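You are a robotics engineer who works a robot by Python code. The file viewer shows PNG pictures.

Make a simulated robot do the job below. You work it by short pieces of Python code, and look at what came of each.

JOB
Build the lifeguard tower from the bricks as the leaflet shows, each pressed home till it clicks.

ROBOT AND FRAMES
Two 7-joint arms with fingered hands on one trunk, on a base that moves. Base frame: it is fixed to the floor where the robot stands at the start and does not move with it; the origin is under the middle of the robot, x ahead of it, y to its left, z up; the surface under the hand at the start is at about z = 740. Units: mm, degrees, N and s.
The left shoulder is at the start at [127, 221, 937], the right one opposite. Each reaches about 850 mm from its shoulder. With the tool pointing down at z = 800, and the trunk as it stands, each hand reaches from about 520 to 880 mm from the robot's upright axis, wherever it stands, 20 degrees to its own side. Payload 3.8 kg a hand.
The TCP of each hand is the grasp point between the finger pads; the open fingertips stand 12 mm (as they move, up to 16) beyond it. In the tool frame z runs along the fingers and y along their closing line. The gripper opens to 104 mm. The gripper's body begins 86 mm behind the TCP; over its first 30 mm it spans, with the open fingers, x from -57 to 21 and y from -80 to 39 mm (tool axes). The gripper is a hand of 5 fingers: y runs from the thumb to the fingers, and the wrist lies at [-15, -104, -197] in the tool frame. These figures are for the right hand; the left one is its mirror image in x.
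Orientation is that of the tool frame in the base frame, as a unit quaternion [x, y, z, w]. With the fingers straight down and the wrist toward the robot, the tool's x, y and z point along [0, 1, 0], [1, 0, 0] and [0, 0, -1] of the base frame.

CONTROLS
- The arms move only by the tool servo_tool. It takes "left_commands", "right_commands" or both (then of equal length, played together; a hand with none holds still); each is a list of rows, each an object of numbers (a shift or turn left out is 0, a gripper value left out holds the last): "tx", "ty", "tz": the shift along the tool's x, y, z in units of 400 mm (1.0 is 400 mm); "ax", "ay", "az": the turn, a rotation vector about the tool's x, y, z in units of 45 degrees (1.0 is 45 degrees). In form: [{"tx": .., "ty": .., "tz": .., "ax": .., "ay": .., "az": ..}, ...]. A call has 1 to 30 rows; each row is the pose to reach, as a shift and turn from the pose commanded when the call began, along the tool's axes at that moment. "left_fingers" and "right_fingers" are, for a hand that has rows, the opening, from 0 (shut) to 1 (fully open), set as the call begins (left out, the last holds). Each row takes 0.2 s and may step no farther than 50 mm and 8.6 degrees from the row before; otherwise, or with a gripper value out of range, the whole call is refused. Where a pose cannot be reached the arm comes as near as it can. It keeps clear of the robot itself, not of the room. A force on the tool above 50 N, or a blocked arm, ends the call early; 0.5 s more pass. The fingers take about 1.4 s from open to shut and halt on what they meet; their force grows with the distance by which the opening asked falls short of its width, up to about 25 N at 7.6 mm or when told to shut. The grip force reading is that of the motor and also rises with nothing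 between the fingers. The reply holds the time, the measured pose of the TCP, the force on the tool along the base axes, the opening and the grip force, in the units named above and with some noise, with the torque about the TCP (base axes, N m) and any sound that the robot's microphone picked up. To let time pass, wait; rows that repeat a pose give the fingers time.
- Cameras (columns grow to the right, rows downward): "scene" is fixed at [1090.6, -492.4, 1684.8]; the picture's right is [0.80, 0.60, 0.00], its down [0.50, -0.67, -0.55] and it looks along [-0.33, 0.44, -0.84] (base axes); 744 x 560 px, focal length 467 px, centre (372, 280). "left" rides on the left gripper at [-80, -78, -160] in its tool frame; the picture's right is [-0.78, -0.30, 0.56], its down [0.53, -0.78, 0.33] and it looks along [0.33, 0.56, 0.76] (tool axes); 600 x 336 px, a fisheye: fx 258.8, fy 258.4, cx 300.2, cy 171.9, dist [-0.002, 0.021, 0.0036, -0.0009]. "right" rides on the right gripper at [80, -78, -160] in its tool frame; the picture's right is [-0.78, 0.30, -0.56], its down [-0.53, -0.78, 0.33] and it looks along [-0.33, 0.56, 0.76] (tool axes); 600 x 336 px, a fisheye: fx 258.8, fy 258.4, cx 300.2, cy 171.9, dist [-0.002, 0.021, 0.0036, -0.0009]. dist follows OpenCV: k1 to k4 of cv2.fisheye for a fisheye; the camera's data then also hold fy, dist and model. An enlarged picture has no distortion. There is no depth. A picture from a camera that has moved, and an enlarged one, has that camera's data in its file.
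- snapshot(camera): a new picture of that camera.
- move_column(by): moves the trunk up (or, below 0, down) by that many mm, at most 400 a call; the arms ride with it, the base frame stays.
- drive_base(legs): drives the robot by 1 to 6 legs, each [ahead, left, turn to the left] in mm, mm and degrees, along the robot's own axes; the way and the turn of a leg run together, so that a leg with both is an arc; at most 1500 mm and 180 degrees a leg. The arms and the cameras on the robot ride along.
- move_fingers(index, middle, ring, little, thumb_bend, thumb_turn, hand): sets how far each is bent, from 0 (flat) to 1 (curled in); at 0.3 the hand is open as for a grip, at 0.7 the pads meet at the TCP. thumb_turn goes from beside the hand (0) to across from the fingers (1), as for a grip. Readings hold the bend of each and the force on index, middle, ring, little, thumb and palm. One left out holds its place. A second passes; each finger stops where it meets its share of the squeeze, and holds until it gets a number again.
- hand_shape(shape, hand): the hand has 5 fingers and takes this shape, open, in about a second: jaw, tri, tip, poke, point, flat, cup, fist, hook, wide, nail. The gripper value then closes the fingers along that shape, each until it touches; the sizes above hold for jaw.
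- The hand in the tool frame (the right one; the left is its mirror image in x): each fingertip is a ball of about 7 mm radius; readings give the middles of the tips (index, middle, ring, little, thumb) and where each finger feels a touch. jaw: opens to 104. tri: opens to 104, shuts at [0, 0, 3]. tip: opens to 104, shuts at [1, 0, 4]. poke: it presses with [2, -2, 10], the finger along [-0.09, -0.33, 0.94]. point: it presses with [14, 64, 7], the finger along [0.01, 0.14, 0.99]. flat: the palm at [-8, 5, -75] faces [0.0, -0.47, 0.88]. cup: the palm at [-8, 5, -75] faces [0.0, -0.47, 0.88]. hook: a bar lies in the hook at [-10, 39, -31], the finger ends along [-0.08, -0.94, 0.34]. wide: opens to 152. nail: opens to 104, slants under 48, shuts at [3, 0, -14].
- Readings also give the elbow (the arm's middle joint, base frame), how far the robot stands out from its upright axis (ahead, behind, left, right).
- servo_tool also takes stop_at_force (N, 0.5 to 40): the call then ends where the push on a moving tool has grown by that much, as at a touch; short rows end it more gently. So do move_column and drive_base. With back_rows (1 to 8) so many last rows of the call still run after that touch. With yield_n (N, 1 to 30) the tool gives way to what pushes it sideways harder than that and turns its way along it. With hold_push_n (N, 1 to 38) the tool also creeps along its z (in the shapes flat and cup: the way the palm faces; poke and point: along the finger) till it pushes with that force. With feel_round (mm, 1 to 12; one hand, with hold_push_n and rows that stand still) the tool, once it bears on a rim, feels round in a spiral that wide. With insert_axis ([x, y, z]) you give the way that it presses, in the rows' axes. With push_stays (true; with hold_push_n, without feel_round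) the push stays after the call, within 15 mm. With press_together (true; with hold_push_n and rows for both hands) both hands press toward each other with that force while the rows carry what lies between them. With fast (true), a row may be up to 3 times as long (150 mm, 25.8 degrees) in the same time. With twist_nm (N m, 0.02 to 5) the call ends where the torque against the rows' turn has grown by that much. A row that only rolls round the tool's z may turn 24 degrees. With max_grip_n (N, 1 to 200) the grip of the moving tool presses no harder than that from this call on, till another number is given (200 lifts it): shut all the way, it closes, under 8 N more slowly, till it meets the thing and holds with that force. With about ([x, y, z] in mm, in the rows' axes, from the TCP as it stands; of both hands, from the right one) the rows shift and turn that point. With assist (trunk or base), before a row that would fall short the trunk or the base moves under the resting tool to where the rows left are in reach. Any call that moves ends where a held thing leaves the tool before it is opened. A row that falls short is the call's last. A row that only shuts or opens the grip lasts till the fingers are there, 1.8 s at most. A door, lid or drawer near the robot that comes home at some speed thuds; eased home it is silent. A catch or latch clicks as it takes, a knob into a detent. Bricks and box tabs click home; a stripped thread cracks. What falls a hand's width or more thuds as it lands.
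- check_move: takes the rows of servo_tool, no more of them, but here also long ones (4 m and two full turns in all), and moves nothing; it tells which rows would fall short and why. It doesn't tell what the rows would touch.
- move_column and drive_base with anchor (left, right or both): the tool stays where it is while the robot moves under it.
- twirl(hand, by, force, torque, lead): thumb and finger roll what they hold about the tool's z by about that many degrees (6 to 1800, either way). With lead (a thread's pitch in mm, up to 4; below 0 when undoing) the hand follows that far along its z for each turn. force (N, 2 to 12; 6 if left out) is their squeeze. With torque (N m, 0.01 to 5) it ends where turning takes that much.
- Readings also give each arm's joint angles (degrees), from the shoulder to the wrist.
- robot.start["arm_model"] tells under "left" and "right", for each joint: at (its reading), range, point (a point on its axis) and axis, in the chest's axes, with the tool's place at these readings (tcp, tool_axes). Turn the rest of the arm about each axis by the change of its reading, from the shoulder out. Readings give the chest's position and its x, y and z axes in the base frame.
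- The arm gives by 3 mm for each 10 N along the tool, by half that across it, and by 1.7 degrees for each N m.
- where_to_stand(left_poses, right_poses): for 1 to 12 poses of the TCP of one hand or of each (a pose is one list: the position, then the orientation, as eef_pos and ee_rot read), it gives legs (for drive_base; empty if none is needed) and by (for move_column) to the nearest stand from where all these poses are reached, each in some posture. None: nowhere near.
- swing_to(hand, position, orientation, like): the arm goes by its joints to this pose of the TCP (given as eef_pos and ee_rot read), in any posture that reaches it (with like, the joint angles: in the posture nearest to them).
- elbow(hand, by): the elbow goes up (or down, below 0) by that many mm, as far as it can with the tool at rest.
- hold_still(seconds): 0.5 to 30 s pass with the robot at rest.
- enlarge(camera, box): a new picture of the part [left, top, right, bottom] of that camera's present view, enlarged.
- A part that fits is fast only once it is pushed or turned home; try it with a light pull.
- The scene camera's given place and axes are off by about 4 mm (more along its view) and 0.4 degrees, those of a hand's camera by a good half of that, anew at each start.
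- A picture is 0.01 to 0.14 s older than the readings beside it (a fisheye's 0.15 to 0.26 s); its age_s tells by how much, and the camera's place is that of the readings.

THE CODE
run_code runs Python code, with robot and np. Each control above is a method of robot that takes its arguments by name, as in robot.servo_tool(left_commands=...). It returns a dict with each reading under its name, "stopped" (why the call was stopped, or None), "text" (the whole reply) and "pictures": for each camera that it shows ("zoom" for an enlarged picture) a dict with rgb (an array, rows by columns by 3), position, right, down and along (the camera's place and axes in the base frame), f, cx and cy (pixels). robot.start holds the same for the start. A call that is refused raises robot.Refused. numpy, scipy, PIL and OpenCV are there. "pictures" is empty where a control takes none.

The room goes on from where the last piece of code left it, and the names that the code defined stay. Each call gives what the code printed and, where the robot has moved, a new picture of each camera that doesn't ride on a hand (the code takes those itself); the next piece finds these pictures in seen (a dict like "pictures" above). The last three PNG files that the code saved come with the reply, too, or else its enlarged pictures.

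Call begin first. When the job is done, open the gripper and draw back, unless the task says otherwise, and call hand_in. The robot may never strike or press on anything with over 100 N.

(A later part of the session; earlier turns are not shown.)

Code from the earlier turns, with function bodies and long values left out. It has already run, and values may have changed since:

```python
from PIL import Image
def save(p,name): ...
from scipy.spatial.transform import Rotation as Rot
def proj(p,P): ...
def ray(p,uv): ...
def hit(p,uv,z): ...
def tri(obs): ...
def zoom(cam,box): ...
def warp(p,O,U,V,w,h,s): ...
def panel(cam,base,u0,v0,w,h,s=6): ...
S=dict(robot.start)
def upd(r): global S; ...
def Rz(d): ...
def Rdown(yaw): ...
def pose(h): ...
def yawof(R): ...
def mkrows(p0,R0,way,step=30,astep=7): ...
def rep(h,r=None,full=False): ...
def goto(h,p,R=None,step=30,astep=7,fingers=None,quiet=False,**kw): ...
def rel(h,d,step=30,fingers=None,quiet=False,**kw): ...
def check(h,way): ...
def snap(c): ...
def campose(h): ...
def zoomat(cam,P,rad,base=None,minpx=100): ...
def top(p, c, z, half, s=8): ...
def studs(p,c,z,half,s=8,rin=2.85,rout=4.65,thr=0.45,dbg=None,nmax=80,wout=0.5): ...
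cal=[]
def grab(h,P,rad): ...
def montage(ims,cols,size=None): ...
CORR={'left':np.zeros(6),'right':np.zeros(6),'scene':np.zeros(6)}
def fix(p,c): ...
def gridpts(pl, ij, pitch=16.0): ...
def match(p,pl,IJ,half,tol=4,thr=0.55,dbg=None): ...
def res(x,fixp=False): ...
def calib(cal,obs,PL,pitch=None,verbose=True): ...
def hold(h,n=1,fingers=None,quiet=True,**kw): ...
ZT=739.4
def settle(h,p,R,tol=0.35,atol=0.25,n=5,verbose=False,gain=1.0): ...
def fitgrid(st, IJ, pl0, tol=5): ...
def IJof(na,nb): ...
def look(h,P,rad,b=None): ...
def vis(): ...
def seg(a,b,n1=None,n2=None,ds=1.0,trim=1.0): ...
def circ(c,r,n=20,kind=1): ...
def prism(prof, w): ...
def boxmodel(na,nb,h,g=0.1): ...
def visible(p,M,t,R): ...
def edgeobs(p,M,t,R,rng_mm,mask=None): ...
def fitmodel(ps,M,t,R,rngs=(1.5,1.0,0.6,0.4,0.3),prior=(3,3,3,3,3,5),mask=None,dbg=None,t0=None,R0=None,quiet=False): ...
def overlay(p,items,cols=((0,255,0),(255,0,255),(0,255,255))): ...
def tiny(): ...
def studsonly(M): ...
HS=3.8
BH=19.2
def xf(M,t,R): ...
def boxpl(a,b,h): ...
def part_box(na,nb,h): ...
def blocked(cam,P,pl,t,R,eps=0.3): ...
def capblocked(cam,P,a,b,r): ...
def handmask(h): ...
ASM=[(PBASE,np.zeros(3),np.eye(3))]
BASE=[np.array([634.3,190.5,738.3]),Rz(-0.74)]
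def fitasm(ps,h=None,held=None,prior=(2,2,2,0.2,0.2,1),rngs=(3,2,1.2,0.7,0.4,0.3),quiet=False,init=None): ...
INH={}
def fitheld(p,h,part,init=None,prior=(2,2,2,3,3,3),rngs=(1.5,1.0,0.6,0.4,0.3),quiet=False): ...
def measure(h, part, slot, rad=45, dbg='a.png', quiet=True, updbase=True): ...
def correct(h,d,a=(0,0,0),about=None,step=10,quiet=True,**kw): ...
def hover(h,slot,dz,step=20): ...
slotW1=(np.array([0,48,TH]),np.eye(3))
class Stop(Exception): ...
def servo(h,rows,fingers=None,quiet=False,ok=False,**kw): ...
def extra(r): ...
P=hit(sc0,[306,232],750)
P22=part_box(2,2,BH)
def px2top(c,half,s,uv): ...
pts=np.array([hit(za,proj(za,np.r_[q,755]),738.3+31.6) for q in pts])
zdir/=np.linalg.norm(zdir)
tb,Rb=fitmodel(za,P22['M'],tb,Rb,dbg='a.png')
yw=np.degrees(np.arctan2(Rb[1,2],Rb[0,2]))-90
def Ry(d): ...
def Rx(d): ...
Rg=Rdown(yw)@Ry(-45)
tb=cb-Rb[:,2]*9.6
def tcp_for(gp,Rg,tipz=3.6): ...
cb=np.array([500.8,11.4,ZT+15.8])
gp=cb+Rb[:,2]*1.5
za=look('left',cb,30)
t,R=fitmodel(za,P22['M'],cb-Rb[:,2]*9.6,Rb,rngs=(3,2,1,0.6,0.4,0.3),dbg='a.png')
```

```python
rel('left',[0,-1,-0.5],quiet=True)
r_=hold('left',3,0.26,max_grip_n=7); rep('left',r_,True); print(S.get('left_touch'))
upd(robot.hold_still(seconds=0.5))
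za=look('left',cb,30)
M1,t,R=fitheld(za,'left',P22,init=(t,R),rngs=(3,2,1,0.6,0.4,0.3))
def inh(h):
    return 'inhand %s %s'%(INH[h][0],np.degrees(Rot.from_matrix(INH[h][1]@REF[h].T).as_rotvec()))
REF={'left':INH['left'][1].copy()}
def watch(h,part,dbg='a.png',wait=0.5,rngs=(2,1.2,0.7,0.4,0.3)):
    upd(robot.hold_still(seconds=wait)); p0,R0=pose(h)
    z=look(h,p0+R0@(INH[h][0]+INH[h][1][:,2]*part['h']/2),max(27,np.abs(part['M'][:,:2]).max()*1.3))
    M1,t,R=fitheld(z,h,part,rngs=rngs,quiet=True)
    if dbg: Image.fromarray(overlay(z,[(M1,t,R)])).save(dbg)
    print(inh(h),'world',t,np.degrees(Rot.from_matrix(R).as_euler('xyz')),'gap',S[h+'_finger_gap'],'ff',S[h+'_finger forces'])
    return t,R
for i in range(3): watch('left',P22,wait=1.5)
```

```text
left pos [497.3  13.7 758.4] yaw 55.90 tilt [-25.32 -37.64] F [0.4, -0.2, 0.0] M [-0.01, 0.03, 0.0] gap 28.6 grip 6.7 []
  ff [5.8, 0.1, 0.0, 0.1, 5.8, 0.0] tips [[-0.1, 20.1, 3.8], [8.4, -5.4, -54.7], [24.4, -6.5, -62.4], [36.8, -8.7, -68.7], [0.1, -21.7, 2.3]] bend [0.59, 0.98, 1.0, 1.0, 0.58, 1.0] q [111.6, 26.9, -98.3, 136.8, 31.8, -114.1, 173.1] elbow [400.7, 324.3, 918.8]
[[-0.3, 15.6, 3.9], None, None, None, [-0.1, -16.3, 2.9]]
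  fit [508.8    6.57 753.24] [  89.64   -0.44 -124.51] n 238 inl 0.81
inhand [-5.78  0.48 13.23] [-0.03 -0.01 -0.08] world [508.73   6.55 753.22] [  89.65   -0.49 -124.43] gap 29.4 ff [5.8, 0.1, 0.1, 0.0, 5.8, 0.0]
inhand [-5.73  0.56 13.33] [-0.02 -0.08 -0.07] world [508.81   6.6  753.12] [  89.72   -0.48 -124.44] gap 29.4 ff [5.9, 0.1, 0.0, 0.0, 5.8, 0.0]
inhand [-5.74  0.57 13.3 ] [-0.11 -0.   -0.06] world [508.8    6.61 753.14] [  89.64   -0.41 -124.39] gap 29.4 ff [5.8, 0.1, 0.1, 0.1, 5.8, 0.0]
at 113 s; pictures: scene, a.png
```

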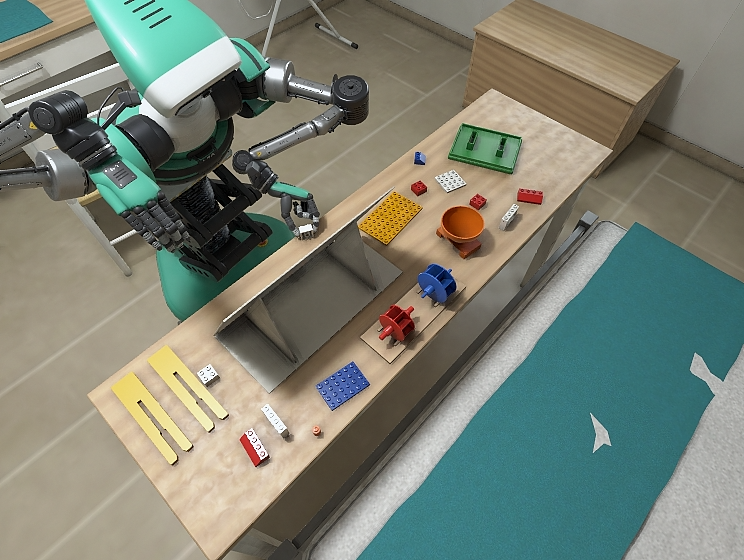

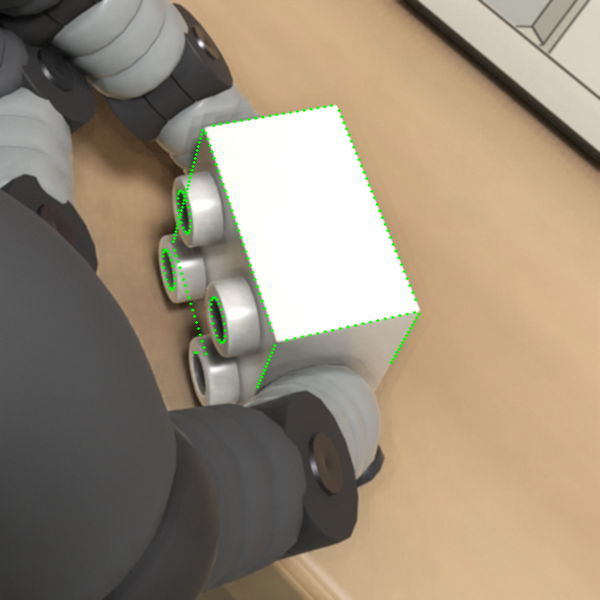

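```python
rel('left',[3,2,8],step=4)
for i in range(2): watch('left',P22,wait=1.5)
rel('left',[18,25,4],step=8)
for i in range(2): watch('left',P22,wait=1.5)
check('left',[([545,170,772],Rdown(25)@Ry(-45)),([550,290,772],Rdown(0)@Ry(-45)),([550,290,772],Rdown(0)),([550,290,772],Rdown(0)@Ry(45)),([550,290,755],Rdown(0)@Ry(45))])
```

```text
left pos [499.9  14.8 766.8] yaw 55.90 tilt [-25.32 -37.64] F [0.0, -0.7, 0.4] M [0.02, -0.01, 0.03] gap 29.4 grip 6.2 []
inhand [-7.17  0.1  13.31] [-0.   -0.1  -0.02] world [511.98   6.76 762.45] [  89.74   -0.45 -124.49] gap 29.4 ff [5.8, 0.0, 0.1, 0.0, 5.8, 0.0]
inhand [-7.14  0.1  13.24] [ 0.05 -0.07 -0.02] world [511.92   6.8  762.48] [  89.7    -0.49 -124.53] gap 29.4 ff [5.7, 0.0, 0.1, 0.0, 5.9, 0.0]
left pos [518.8  39.8 770.4] yaw 55.84 tilt [-25.42 -37.48] F [0.0, 0.8, -0.5] M [-0.01, 0.01, 0.0] gap 29.4 grip 7.7 []
inhand [-8.67 -0.21 12.9 ] [0.35 0.15 0.7 ] world [531.33  30.97 767.5 ] [  89.48   -0.2  -125.25] gap 28.2 ff [5.8, 0.0, 0.0, 0.1, 5.8, 0.1]
inhand [-8.45  0.03 13.25] [-0.37  0.19  0.35] world [531.55  31.12 767.11] [  89.44    0.06 -124.49] gap 28.2 ff [3.3, 0.0, 0.0, 0.1, 3.1, 0.0]
left hand would fall short: row 1, 2, 3 (row 1: joint 4 at its end (1 is at the shoulder); short by 96.0 mm and 22.0 degrees; another posture of the arm reaches the last pose; with assist the robot looks for a place from which the rows are in reach)
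left fingertips at the last pose, as now bent (base frame): [[570.0, 293.0, 753.0], [547.0, 256.0, 801.0], [545.0, 263.0, 818.0], [544.0, 268.0, 829.0], [527.0, 293.0, 754.0]]
at 121 s; pictures: scene, a.png
```

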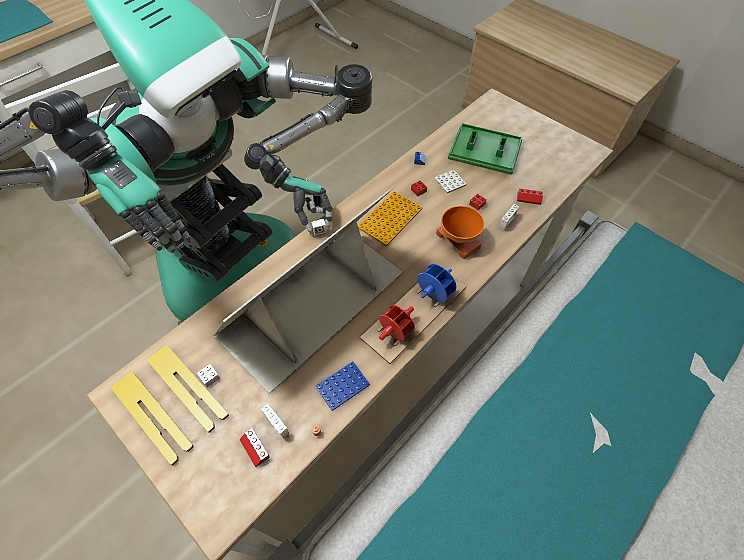

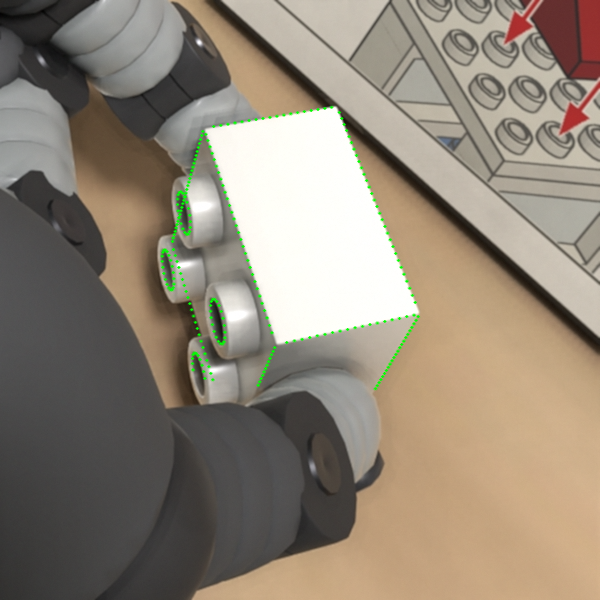

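```python
def camR(p): return np.array([p['right'],p['down'],p['along']]).T
MOUNT={'left':(np.array([-80,-78,-160.]),Rot.from_matrix([c['Rt'].T@camR(c) for c in cal]).mean().as_matrix())}
print(MOUNT['left'][1]); print([c['Rt'].T@(c['position']-c['tcp']) for c in cal])
F_=np.diag([-1,1,1.]); MOUNT['right']=(np.array([80,-78,-160.]),F_@MOUNT['left'][1]@F_); print(MOUNT['right'][1])
def toolfromcam(h,p):
    Rt=Rot.from_matrix(camR(p)@MOUNT[h][1].T).as_matrix(); return p['position']-Rt@MOUNT[h][0],Rt
def look(h,P,rad,b=None):
    z0=zoomat(h,P,rad,b); z=fix(z0,CORR[h])
    if h!='scene':
        z['tcp'],z['Rt']=toolfromcam(h,z0)
        S[h+'_eef_pos']=list(z['tcp']); S[h+'_ee_rot']=list(Rot.from_matrix(z['Rt']).as_quat())
    return z
def fitheld(p,h,part,init=None,prior=(2,2,2,3,3,3),rngs=(1.5,1.0,0.6,0.4,0.3),quiet=False):
    p0,R0=p['tcp'],p['Rt']
    t,R=init if init is not None else (p0+R0@INH[h][0],R0@INH[h][1])
    M=part['M']; M=M[~handmask(h)(p['position'],M[:,:3]@R.T+t)]
    t,R=fitmodel(p,M,t,R,rngs=rngs,prior=prior,quiet=quiet)
    INH[h]=(R0.T@(t-p0),R0.T@R)
    return M,t,R
watch('left',P22,rngs=(3,2,1,.6,.4,.3)); watch('left',P22)
check('left',[([515,45,775],Rdown(50)@Ry(-20)),([520,55,775],Rdown(30)),([535,170,775],Rdown(10)),([550,290,772],Rdown(0)),([550,290,772],Rdown(0)@Ry(45)),([550,290,755],Rdown(0)@Ry(45))])
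```

```text
[[-0.78  0.53  0.33]
 [-0.3  -0.78  0.56]
 [ 0.56  0.33  0.76]]
[array([ -79.7,  -79.3, -161.2]), array([ -80.2,  -77.6, -160.5]), array([ -81.23,  -78.37, -159.27]), array([ -80.37,  -78.85, -159.44]), array([ -78.71,  -77.93, -158.09]), array([ -79.49,  -79.24, -160.49]), array([ -79.03,  -78.12, -159.77]), array([ -79.49,  -77.51, -160.86])]
[[-0.78 -0.53 -0.33]
 [ 0.3  -0.78  0.56]
 [-0.56  0.33  0.76]]
inhand [-7.52 -0.52 14.09] [-0.19 -0.05  0.41] world [531.58  31.13 767.09] [  89.48    0.09 -124.49] gap 28.2 ff [3.2, 0.1, 0.1, 0.0, 3.2, 0.0]
inhand [-7.54 -0.54 14.04] [-0.26 -0.03  0.43] world [531.55  31.12 767.13] [  89.46    0.15 -124.46] gap 28.2 ff [3.2, 0.1, 0.0, 0.1, 3.2, 0.0]
every row is in reach
left fingertips at the last pose, as now bent (base frame): [[571.0, 293.0, 751.0], [547.0, 256.0, 799.0], [545.0, 263.0, 816.0], [544.0, 267.0, 827.0], [528.0, 292.0, 752.0]]
at 122 s; pictures: scene, a.png
```

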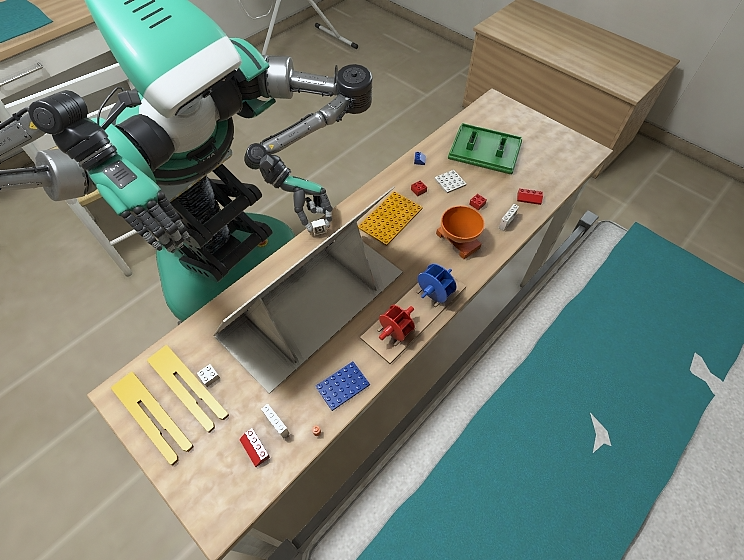

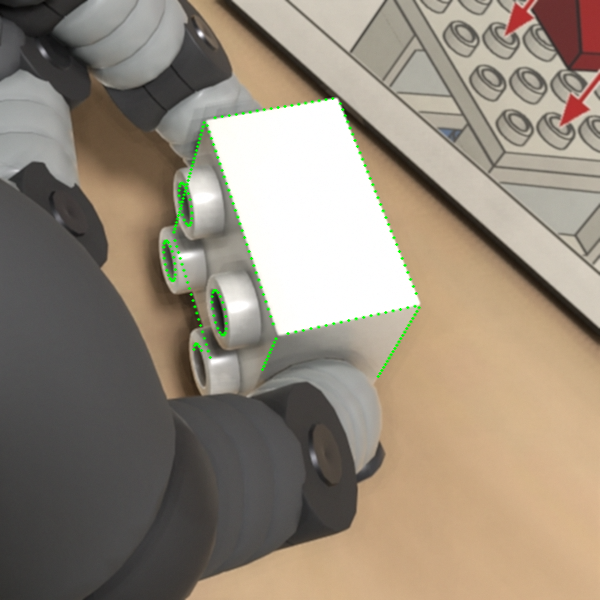

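```python
goto('left',[515,45,775],Rdown(50)@Ry(-20),astep=4,quiet=True)
goto('left',[520,55,775],Rdown(30),astep=4,quiet=True)
watch('left',P22)
goto('left',[535,170,775],Rdown(10),step=15,astep=4,quiet=True)
goto('left',[555,300,774],Rdown(0),step=15,astep=4,quiet=True)
watch('left',P22)
Rt=Rdown(0)@Ry(45)
print((Rt@INH['left'][1]))
goto('left',[555,300,772],Rt,astep=4,quiet=True)
t,R=watch('left',P22)
save(zoomat('scene',pose('left')[0],25),'b.png')
```

```text
inhand [-7.71 -0.9  13.33] [-0.1   0.2   0.19] world [523.8   47.03 762.02] [  43.99   -0.56 -150.05] gap 28.2 ff [3.3, 0.0, 0.1, 0.0, 3.2, 0.0]
inhand [-7.6  -0.7  13.77] [-0.29  0.43  0.2 ] world [554.9  292.48 760.03] [ 43.58  -0.22 179.93] gap 28.2 ff [3.2, 0.1, 0.0, 0.0, 3.0, 0.1]
[[-1.    0.    0.01]
 [-0.   -1.   -0.02]
 [ 0.01 -0.02  1.  ]]
inhand [-7.34 -0.28 14.24] [ 0.38  0.99 -0.13] world [554.19 304.43 757.64] [  -1.65   -0.73 -179.17] gap 27.5 ff [5.7, 0.1, 0.0, 0.0, 5.7, 0.0]
at 134 s; pictures: scene, a.png, b.png
```

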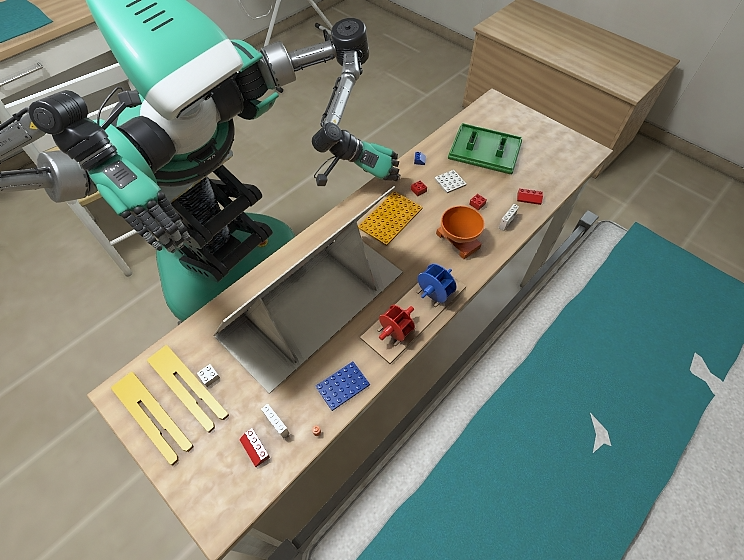

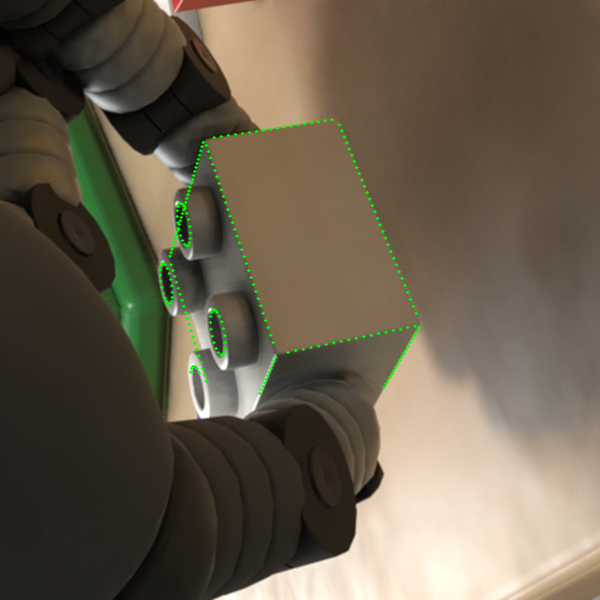

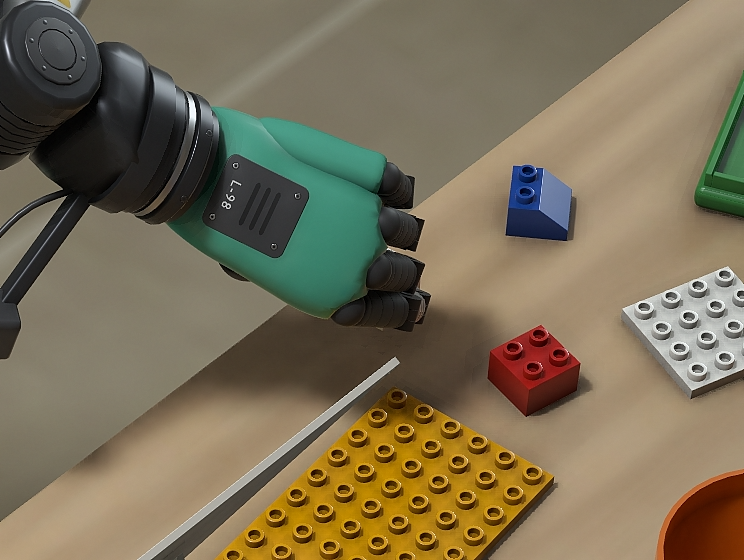

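```python
rel('left',[0,0,-13],step=5,quiet=True)
r_=rel('left',[0,0,-7.5],step=1,stop_at_force=2)
t,R=watch('left',P22)
hold('left',4,0.46)
rel('left',[0,0,35],step=8,quiet=True)
goto('left',[555,304,800],Rdown(0),astep=5); upd(robot.hold_still(seconds=0.5))
za=look('left',[554,304,750],30)
t,R=fitmodel(za,P22['M'],[t[0],t[1],738.5],Rz(0),rngs=(3,2,1,0.6,0.4,0.3),dbg='a.png')
```

```text
left pos [555.4 299.4 753.2] yaw 0.06 tilt [45.08  0.19] F [-0.6, 0.0, 0.9] M [0.01, 0.02, 0.0] gap 29.4 grip 7.2 []
inhand [-7.04 -0.44 13.88] [-0.29 -0.83 -0.56] world [554.43 303.81 738.57] [   0.15    0.01 -179.36] gap 27.1 ff [4.3, 0.0, 0.0, 0.0, 4.5, 0.1]
left pos [554.1 304.9 799.9] yaw 0.16 tilt [-0.16 -0.32] F [-0.6, -0.1, -0.1] M [-0.02, 0.0, 0.01] gap 47.1 grip 0.1 []
  fit [554.31 301.07 737.67] [ 0.42 -0.49  0.32] n 317 inl 0.89
at 144 s; pictures: scene, a.png
```

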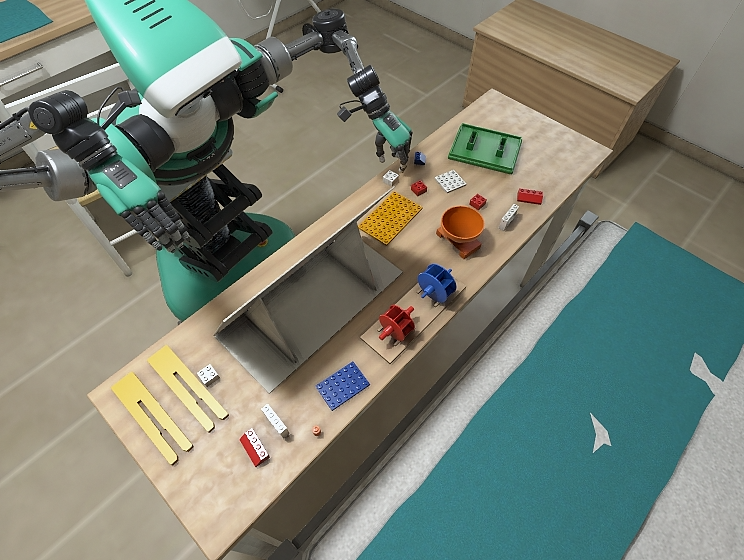

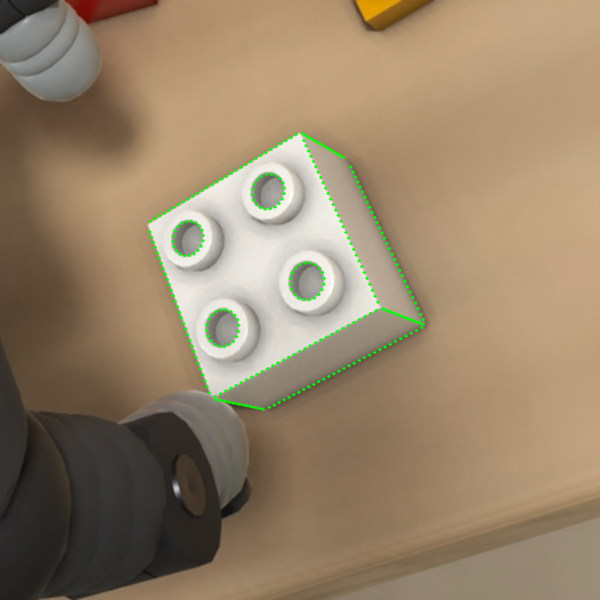

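```python
DZ={'left':1.0,'right':0.0}
def yawR(R): return np.degrees(np.arctan2(R[1,0],R[0,0]))
def seeobj(h,part,t,R,rngs=(3,2,1.2,0.7,0.4,0.3),dbg='a.png',prior=(3,3,2,0.5,0.5,4),rad=None):
    upd(robot.hold_still(seconds=0.5))
    z=look(h,t+[0,0,part['h']/2],rad or max(27,np.abs(part['M'][:,:2]).max()*1.3))
    M=part['M']; M=M[~handmask(h)(z['position'],M[:,:3]@R.T+t)]
    t,R=fitmodel(z,M,t,Rz(yawR(R)),rngs=rngs,prior=prior)
    if dbg: Image.fromarray(overlay(z,[(M,t,R)])).save(dbg)
    return t,Rz(yawR(R))
def gpose(h,t,R,gl,gyaw):
    return t+R@np.asarray(gl,float)+[0,0,3.6+DZ[h]],Rdown(yawR(R)+gyaw)
def approach(h,part,t,R,gl,gyaw,width,clear=14,up=None):
    up=up or (part['h']+HS-gl[2]+14)
    p,Rg=gpose(h,t,R,gl,gyaw); goto(h,p+[0,0,up],Rg,step=15,astep=5,fingers=(width+clear)/104,quiet=True)
    t,R=seeobj(h,part,t,R)
    p,Rg=gpose(h,t,R,gl,gyaw); goto(h,p+[0,0,up-4],Rg,step=5,quiet=True)
    r=rel(h,[0,0,-(up-4)+1],step=3,stop_at_force=2.5,quiet=True)
    t,R=seeobj(h,part,t,R)
    p,Rg=gpose(h,t,R,gl,gyaw); print('err',p-pose(h)[0],yawof(Rg)-yawof(pose(h)[1]))
    return t,R
def grip(h,part,t,R,gl,gyaw,width,force=7,under=6,lift=10):
    p,Rg=gpose(h,t,R,gl,gyaw)
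    if np.abs(p-pose(h)[0]).max()>0.6: goto(h,p,Rg,step=1.5,stop_at_force=2.5,quiet=True)
    r=hold(h,3,max(0,(width-under)/104),max_grip_n=force); rep(h,r); print(S.get(h+'_touch'))
    p0,R0=pose(h); INH[h]=(R0.T@(t-p0),R0.T@R); REF[h]=INH[h][1].copy()
    watch(h,part,rngs=(3,2,1.2,.7,.4,.3))
    if lift:
        rel(h,[0,0,lift],step=5,quiet=True); return watch(h,part)
t,R=approach('left',P22,t,Rz(0.3),[0,0,13.5],0,31.6)
t,R=grip('left',P22,t,R,[0,0,13.5],0,31.6)
```

```text
fit [554.21 303.78 737.7 ] [ 0.28 -0.21  0.36] n 284 inl 0.90
  fit [554.92 302.31 736.29] [ 0.3 -0.3  0.4] n 283 inl 0.91
err [ 0.6  -1.12 -2.35] 0.17542291908209712
left pos [556.4 301.1 754.9] yaw 0.73 tilt [0.32 0.16] F [0.2, -0.5, 0.0] M [0.02, 0.01, -0.01] gap 26.5 grip 4.7 []
[[-0.4, 14.4, 4.3], None, None, None, [-0.1, -17.3, 3.2]]
inhand [-0.36 -0.8  18.01] [-0.64  0.72  0.29] world [554.74 303.41 737.85] [ 0.64 -0.74  0.01] gap 26.5 ff [3.5, 0.1, 0.0, 0.0, 3.4, 0.0]
inhand [-0.92 -0.92 17.63] [ 0.12  0.43 -0.19] world [554.25 301.79 745.67] [0.43 0.08 0.55] gap 25.3 ff [4.1, 0.0, 0.0, 0.0, 4.1, 0.0]
at 152 s; pictures: scene, a.png
```

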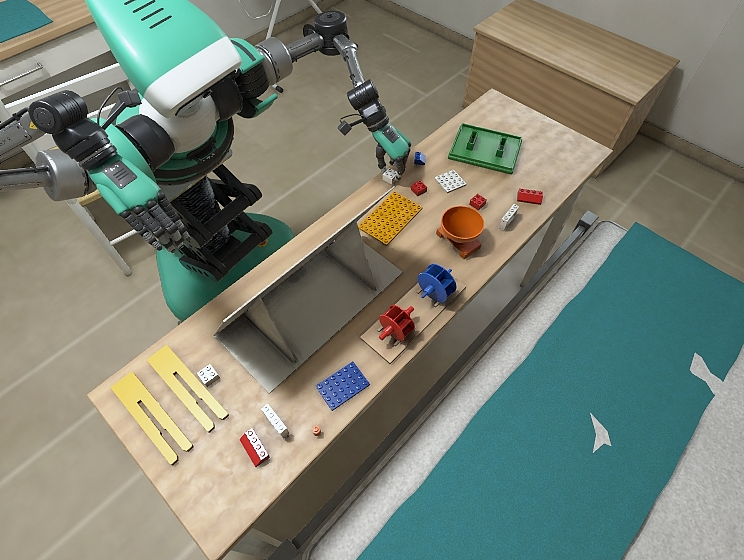

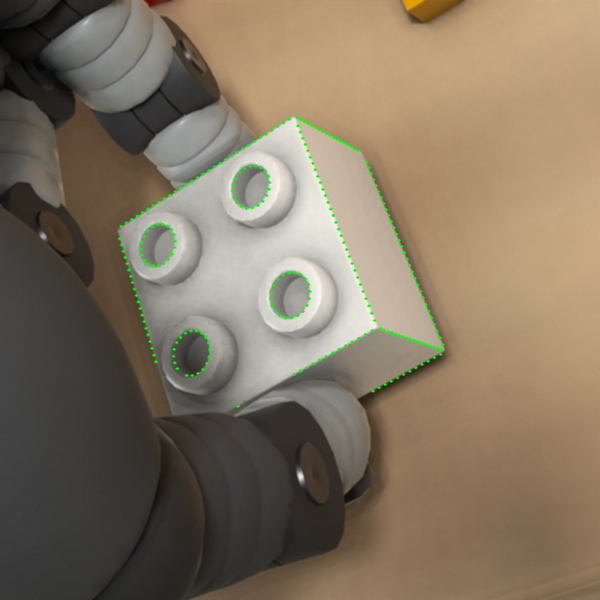

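```python
rel('left',[0,-10,16],step=8,quiet=True)
hover('left',slotW1,20,step=12); hover('left',slotW1,8,5)
e,a,c=measure('left',P22,slotW1,quiet=False)
```

```text
left pos [633.4 239.8 779.6] yaw -0.81 tilt [-0.08  0.41] F [-0.5, 0.2, 0.7] M [0.01, -0.01, -0.01] gap 25.6 grip 5.1 []
left pos [635.9 242.7 770.6] yaw -0.65 tilt [-0.24 -0.24] F [-0.1, 0.1, 0.2] M [0.02, 0.01, -0.01] gap 26.4 grip 3.8 []
  fit [633.54 240.61 754.29] [-0.01  0.02 -1.35] n 254 inl 0.90
  fit [633.79 190.37 738.6 ] [ 0.01  0.13 -0.82] n 645 inl 0.87
offset [-0.95  2.25  9.28] angles [-0.03 -0.11 -0.53] base [633.79 190.37 738.6 ] -0.82 inhand [-1.12 -1.32 16.98]
at 157 s; pictures: scene, a.png
```

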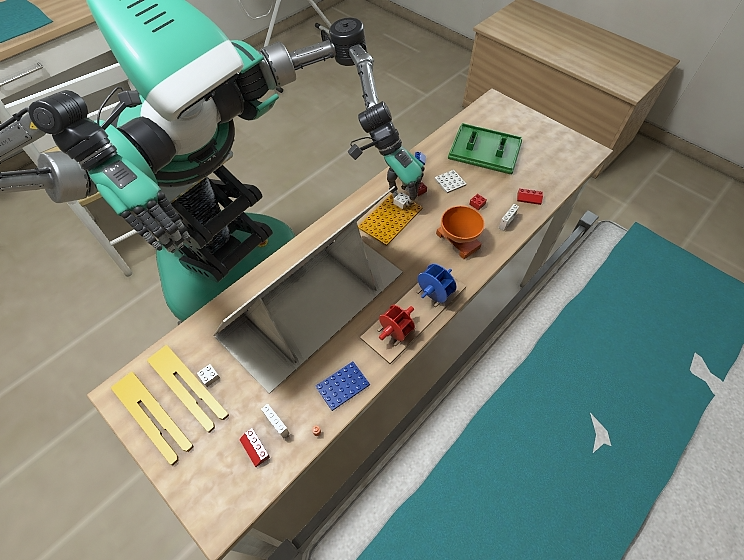

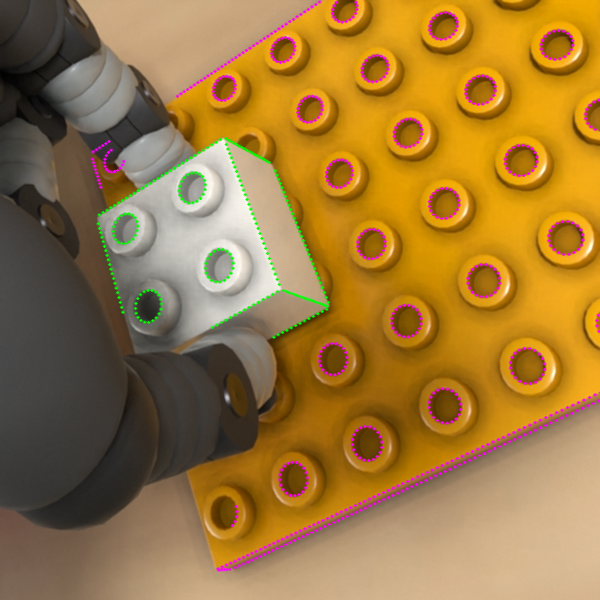

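```python
def align(h,part,slot,dz=5.8,tol=0.45,n=6,bias=(0,0),ea=None,**kw):
    for i in range(n):
        e,a,c=ea if (ea is not None and i==0) else measure(h,part,slot,**kw)
        d=np.array([bias[0]-e[0],bias[1]-e[1],dz-e[2]])
        if np.abs(d[:2]).max()<tol and abs(d[2])<1.3 and np.abs(a).max()<0.8: break
        if i==n-1: break
        if np.abs(d).max()>8 or np.abs(a).max()>8: raise Stop('offset too large')
        correct(h,d*(0.9 if i<2 else 0.7),-a*(np.abs(a)>0.35),about=c,step=3)
    return e,a,c
e,a,c=align('left',P22,slotW1,ea=(e,a,c))
r_=rel('left',[0,0,-e[2]-0.5],step=0.8,stop_at_force=2.0); rep('left',r_,True)
e,a,c=measure('left',P22,slotW1)
```

```text
offset [-0.21 -0.21  6.63] angles [-0.03  1.23 -0.82] base [634.22 191.27 737.34] -0.86 inhand [-1.22 -1.45 17.14]
offset [-0.48 -0.08  4.91] angles [ 0.19 -0.    0.76] base [634.34 191.18 737.71] -0.77 inhand [-0.83 -1.49 17.2 ]
offset [-0.05  0.23  5.71] angles [ 0.41 -0.99  0.62] base [634.45 189.76 738.71] -0.82 inhand [-0.61 -1.27 17.07]
offset [0.17 0.6  5.85] angles [ 0.09  0.26 -0.09] base [634.67 191.06 737.9 ] -0.77 inhand [-0.65 -1.49 16.92]
offset [0.55 0.62 5.61] angles [ 0.13  0.75 -0.98] base [634.66 191.   737.99] -0.77 inhand [-0.69 -1.15 17.09]
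left pos [637.9 239.9 765.4] yaw -0.48 tilt [-0.57 -0.56] F [0.0, 0.9, 0.4] M [0.0, -0.01, 0.01] gap 27.4 grip 2.9 ["stopped in row 7 (left hand): the force on the tool changed by as much as was asked; the commanded pose now lies on the row's line, as far along as the tool got"]
left pos [637.9 239.9 765.4] yaw -0.48 tilt [-0.57 -0.56] F [0.0, 0.9, 0.4] M [0.0, -0.01, 0.01] gap 27.4 grip 2.9 ["stopped in row 7 (left hand): the force on the tool changed by as much as was asked; the commanded pose now lies on the row's line, as far along as the tool got"]
  ff [3.3, 0.0, 0.0, 0.0, 3.1, 0.0] tips [[0.6, 20.0, 3.8], [8.6, -4.0, -52.2], [24.3, -5.4, -61.0], [37.4, -6.7, -66.9], [0.0, -23.5, 3.4]] bend [0.59, 0.97, 0.99, 1.0, 0.58, 1.0] q [130.4, 63.9, -102.6, 110.1, 68.3, -63.0, 52.3] elbow [281.7, 474.8, 963.1]
offset [-0.12 -0.07  3.34] angles [ 0.27  0.26 -0.16] base [633.26 190.31 737.64] -0.99 inhand [-0.94 -1.43 16.65]
at 166 s; pictures: scene, a.png
```

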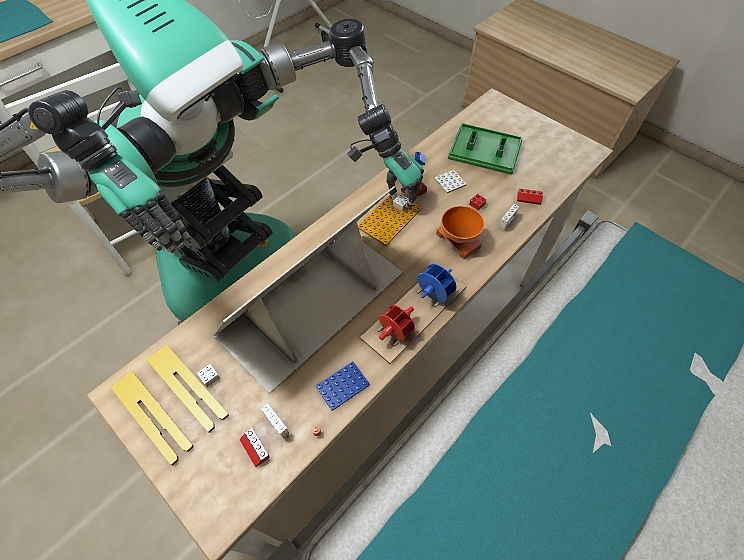

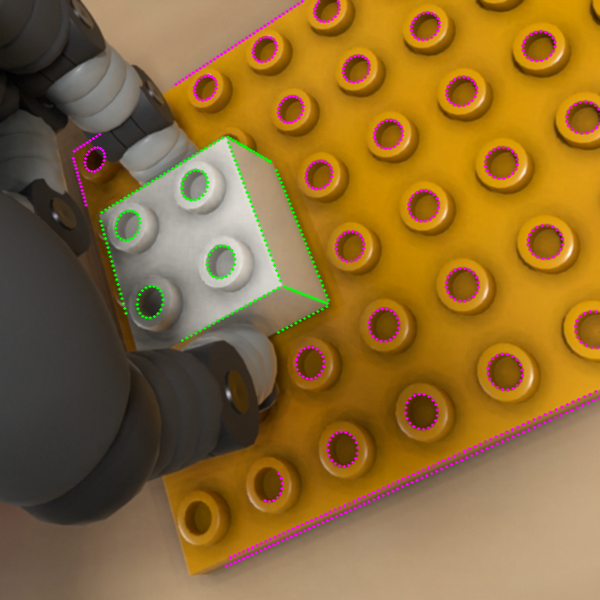

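```python
r_=hold('left',3,0.20,max_grip_n=11); rep('left',r_,True)
e,a,c=measure('left',P22,slotW1)
r_=hold('left',8,hold_push_n=5,quiet=False); rep('left',None,True); print(S.get('left_mean force'))
e,a,c=measure('left',P22,slotW1)
```

```text
left pos [635.9 239.5 764.4] yaw -0.48 tilt [-0.57 -0.56] F [0.0, -0.2, 0.5] M [0.04, -0.02, -0.03] gap 26.6 grip 11.0 []
  ff [10.5, 0.1, 0.0, 0.0, 10.8, 0.1] tips [[-0.1, 19.2, 4.4], [8.0, -1.8, -58.3], [24.4, -3.4, -65.9], [37.3, -4.5, -69.8], [1.4, -21.7, 2.7]] bend [0.6, 1.0, 1.0, 1.0, 0.59, 1.0] q [130.4, 64.0, -102.6, 110.4, 68.2, -63.0, 52.4] elbow [278.1, 471.3, 964.2]
offset [-0.14 -0.05  3.43] angles [ 0.26  0.46 -0.09] base [633.35 190.49 737.57] -1.01 inhand [-0.81 -1.64 16.45]
left pos [637.2 239.2 762.7] yaw -0.48 tilt [-0.73 -0.56] F [-1.1, 0.6, 4.6] M [0.02, 0.03, 0.0] gap 26.8 grip 11.0 []
left pos [637.2 239.2 762.7] yaw -0.48 tilt [-0.73 -0.56] F [-1.1, 0.6, 4.6] M [0.02, 0.03, 0.0] gap 26.8 grip 11.0 
  ff [10.9, 0.0, 0.0, 0.0, 12.1, 0.1] tips [[-0.1, 19.2, 4.4], [8.0, -3.3, -58.0], [24.4, -3.4, -65.9], [37.3, -4.5, -69.8], [1.7, -21.8, 3.0]] bend [0.61, 1.0, 1.0, 1.0, 0.59, 1.0] q [130.1, 64.0, -102.6, 110.3, 68.0, -62.8, 52.5] elbow [278.7, 471.8, 964.6]
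[-1.15, 0.66, 4.12]
offset [-0.07 -0.08  3.16] angles [ 0.22  0.01 -0.1 ] base [633.24 189.8  738.48] -1.09 inhand [-0.64 -1.65 15.99]
at 169 s; pictures: scene, a.png
```

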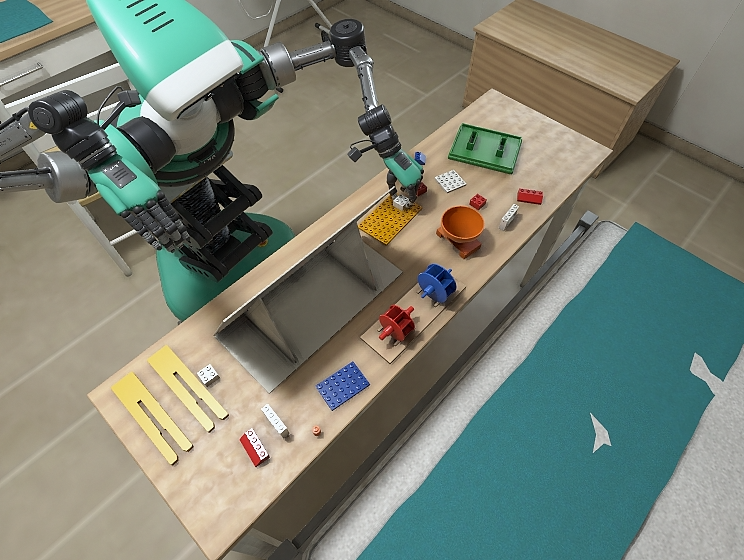

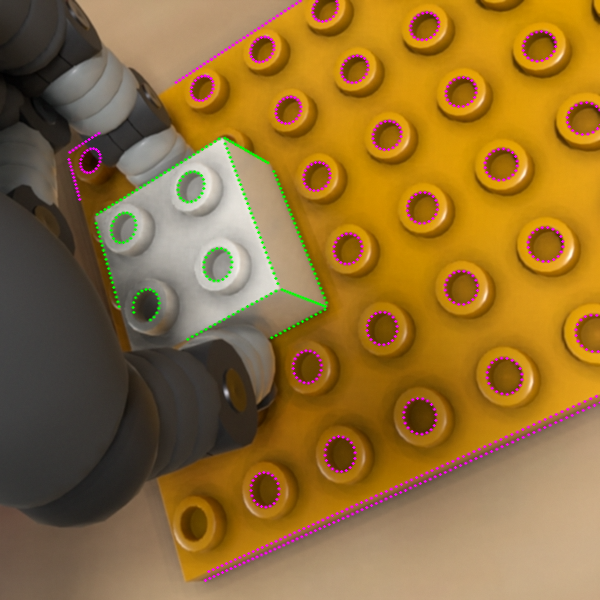

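```python
for F in (9,13):
    r_=hold('left',8,hold_push_n=F,quiet=False); print(S.get('left_mean force'),S['left_finger forces'],S.get('left_touch'))
    e,a,c=measure('left',P22,slotW1)
    if 'click' in r_['text']: break
```

```text
left pos [637.  238.6 762.9] yaw -0.64 tilt [-0.73 -0.73] F [-1.7, 1.7, 8.2] M [0.03, 0.04, -0.03] gap 27.0 grip 11.1 []
[-1.81, 1.27, 7.74] [11.2, 0.0, 0.0, 0.0, 13.0, 0.0] [[-0.5, 13.7, 3.6], None, None, None, [0.6, -17.3, 2.8]]
offset [-0.17 -0.14  2.98] angles [ 0.42 -0.26 -0.12] base [633.95 189.97 738.24] -1.04 inhand [-0.55 -1.83 15.4 ]
left pos [637.  238.3 762.6] yaw -0.48 tilt [-0.73 -0.73] F [-1.7, 2.3, 13.0] M [0.02, 0.15, 0.03] gap 26.8 grip 10.6 []
[-2.12, 2.03, 12.29] [11.3, 0.0, 0.1, 0.0, 17.7, 0.0] [[0.0, 13.9, 3.8], None, None, None, [2.3, -19.0, 5.5]]
offset [ 0.03 -0.01  2.66] angles [ 0.8  -0.28 -0.2 ] base [633.87 189.85 738.28] -1.06 inhand [-0.2  -1.68 15.31]
at 174 s; pictures: scene, a.png
```

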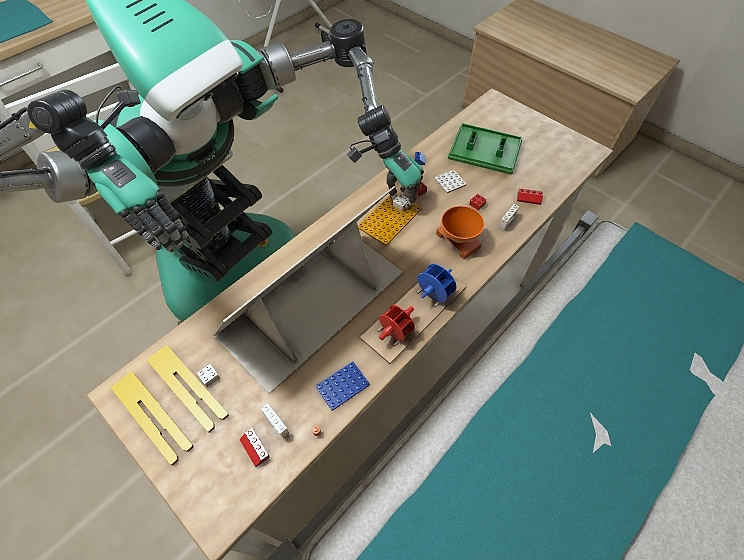

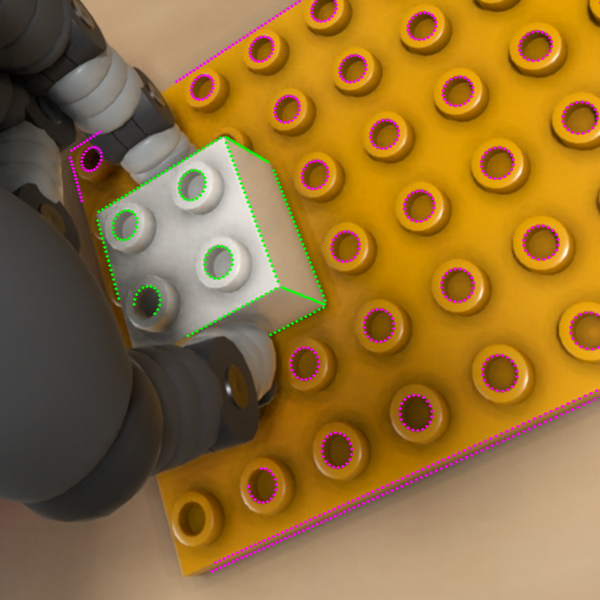

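```python
rel('left',[0,0,2.5],step=1,quiet=True)
hold('left',4,0.44)
rel('left',[0,0,28],step=7,quiet=True)
def slotpose(slot): return BASE[0]+BASE[1]@slot[0],BASE[1]@slot[1]
def inspect(h,part,slot,dz0=1.5,rad=55,dbg='a.png',rngs=(2.5,1.5,1,0.6,0.4,0.3)):
    # a loose or placed part against the build, hand empty
    upd(robot.hold_still(seconds=0.5)); b=snap(h); ts,Rs=slotpose(slot)
    z1=look(h,ts+[0,0,part['h']/2],max(25,np.abs(part['M'][:,:2]).max()*1.25),b); z2=look(h,ts,rad,b)
    M2,t2,R2=fitasm(z2,h,(part,ts+[0,0,dz0],Rs),quiet=True); BASE[0],BASE[1]=t2,R2; ts,Rs=slotpose(slot)
    M=part['M']; P=M[:,:3]@Rs.T+ts+[0,0,dz0]; bl=handmask(h)(z1['position'],P)
    for q,a_,b_ in ASM: bl|=blocked(z1['position'],P,q['pl'],t2+R2@a_,R2@b_)
    M=M[~bl]
    t1,R1=fitmodel(z1,M,ts+[0,0,dz0],Rs,rngs=rngs,prior=(1,1,2,2,2,2),quiet=True)
    e=t1-ts; a=np.degrees(Rot.from_matrix(R1@Rs.T).as_rotvec())
    if dbg: Image.fromarray(overlay(z2,[(M,t1,R1),(M2,t2,R2)])).save(dbg)
    print('offset',e,'angles',a,'base',t2,'%.2f'%yawR(R2)); return e,a,t1
inspect('left',P22,slotW1,2.5)
r_=upd(robot.hand_shape(shape='poke',hand='left')); rep('left',r_,True)
upd(robot.hold_still(seconds=0.5))
save(look('left',pose('left')[0]-[0,0,15],35),'b.png')
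```

```text
offset [-0.13 -0.2   3.18] angles [ 0.85 -0.45 -0.01] base [634.68 190.94 737.97] -1.04
left pos [635.4 238.8 786.8] yaw -0.56 tilt [-0.65 -0.48] F [0.0, -0.5, 0.4] M [0.03, 0.01, 0.01] gap 0.0 grip 0.0 []
  ff [0.0, 0.0, 0.0, 0.0, 0.0, 0.0] tips [[-2.0, 2.3, 3.9], [9.7, -2.7, -42.4], [25.0, -7.1, -52.3], [37.1, -8.8, -55.8], [-10.2, 0.6, -38.5]] bend [0.71, 0.9, 0.93, 0.92, 1.0, 0.95] q [131.3, 63.9, -100.1, 110.1, 70.4, -65.7, 51.0] elbow [280.3, 468.4, 968.7]
at 181 s; pictures: scene, a.png, b.png
```

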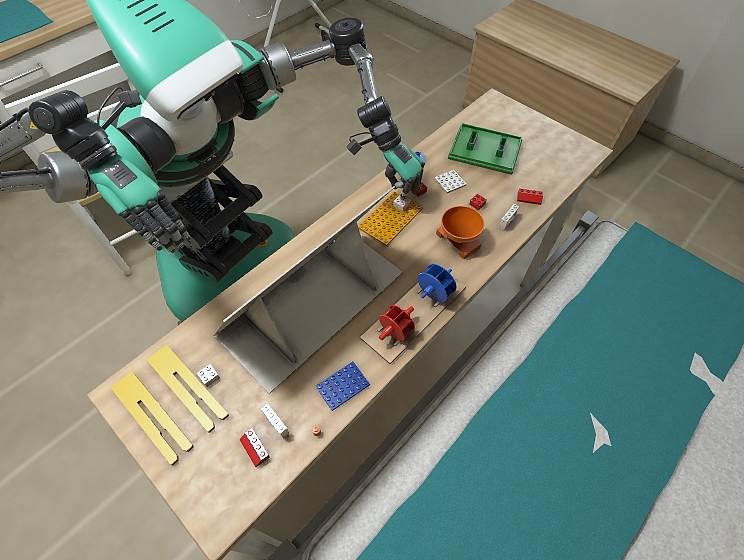

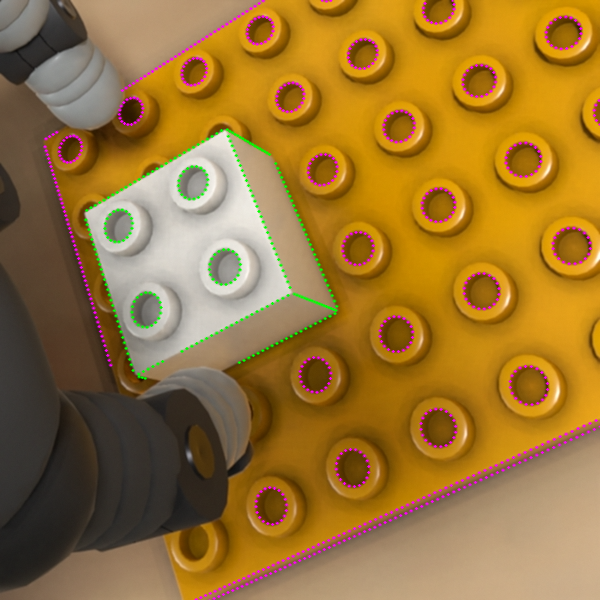

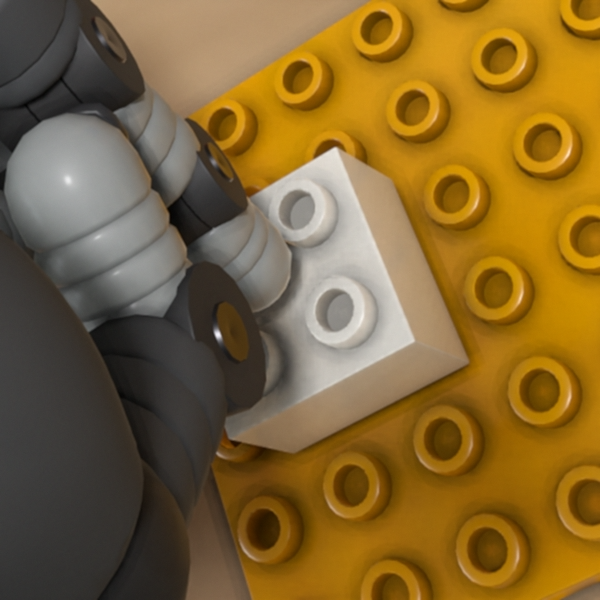

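```python
def Rpoke(h,yaw):
    f=np.array([0.09 if h=='left' else -0.09,-0.33,0.94]); f/=np.linalg.norm(f)
    ax=np.cross(f,[0,0,1]); return Rdown(yaw)@Rot.from_rotvec(ax/np.linalg.norm(ax)*np.arccos(f[2])).as_matrix()
def pokepose(h,P,yaw):
    Rp=Rpoke(h,yaw); tip=np.array([-2 if h=='left' else 2,2.0,3.9])
    return np.asarray(P,float)+[0,0,7+DZ[h]]-Rp@tip,Rp
def rebase(h,near,rad=55,dbg='a.png',held=None):
    upd(robot.hold_still(seconds=0.5)); z2=look(h,near,rad)
    M2,t2,R2=fitasm(z2,h,held,quiet=True); BASE[0],BASE[1]=t2,R2
    if dbg: Image.fromarray(overlay(z2,[(M2,t2,R2)])).save(dbg)
    print('base',t2,'%.2f'%yawR(R2))
ts,Rs=slotpose(slotW1)
p,Rp=pokepose('left',ts+[0,0,BH+3],-1); print(Rp@[0.09,-0.33,0.94])
goto('left',p+[0,0,14],Rp,step=8,astep=4)
rebase('left',ts,held=(P22,ts+[0,0,3],Rs)); ts,Rs=slotpose(slotW1)
p,Rp=pokepose('left',ts+[0,0,BH+3],-1); print(p-pose('left')[0])
goto('left',p+[0,0,7],Rp,step=3,quiet=True)
r_=rel('left',[0,0,-12],step=1,stop_at_force=2.5); rep('left',None,True); print(p,S.get('left_touch'))
upd(robot.hold_still(seconds=0.5))
save(look('left',ts+[0,0,15],35),'a.png'); save(zoomat('scene',ts,25),'b.png')
```

```text
[ 0. -0. -1.]
left pos [633.9 239.7 792.2] yaw -0.16 tilt [ -5.4  -19.05] F [0.0, -0.2, -0.6] M [0.03, -0.01, 0.01] gap 0.0 grip 0.1 []
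base [634.47 189.16 738.93] -1.16
[ -0.19  -0.51 -13.55]
left pos [633.8 240.8 777.5] yaw -0.12 tilt [ -5.56 -19.37] F [-0.6, -0.1, 1.5] M [0.02, -0.02, -0.02] gap 0.0 grip 0.1 ["stopped in row 9 (left hand): the force on the tool changed by as much as was asked; the commanded pose now lies on the row's line, as far along as the tool got"]
left pos [633.8 240.8 777.5] yaw -0.12 tilt [ -5.56 -19.37] F [-0.6, -0.1, 1.5] M [0.02, -0.02, -0.02] gap 0.0 grip 0.1 
  ff [1.9, 0.0, 0.0, 0.1, 0.0, 0.1] tips [[-1.6, 1.5, 2.9], [9.2, -4.2, -47.2], [25.6, -7.4, -54.8], [36.7, -9.2, -63.0], [-6.0, -3.2, -40.3]] bend [0.71, 0.93, 0.95, 0.96, 1.0, 1.0] q [124.2, 76.0, -100.3, 123.8, 44.0, -50.0, 67.4] elbow [228.6, 497.7, 939.5]
[632.33 239.53 778.24] [[1.8, 2.0, 8.4], None, None, None, None]
at 187 s; pictures: scene, a.png, b.png
```

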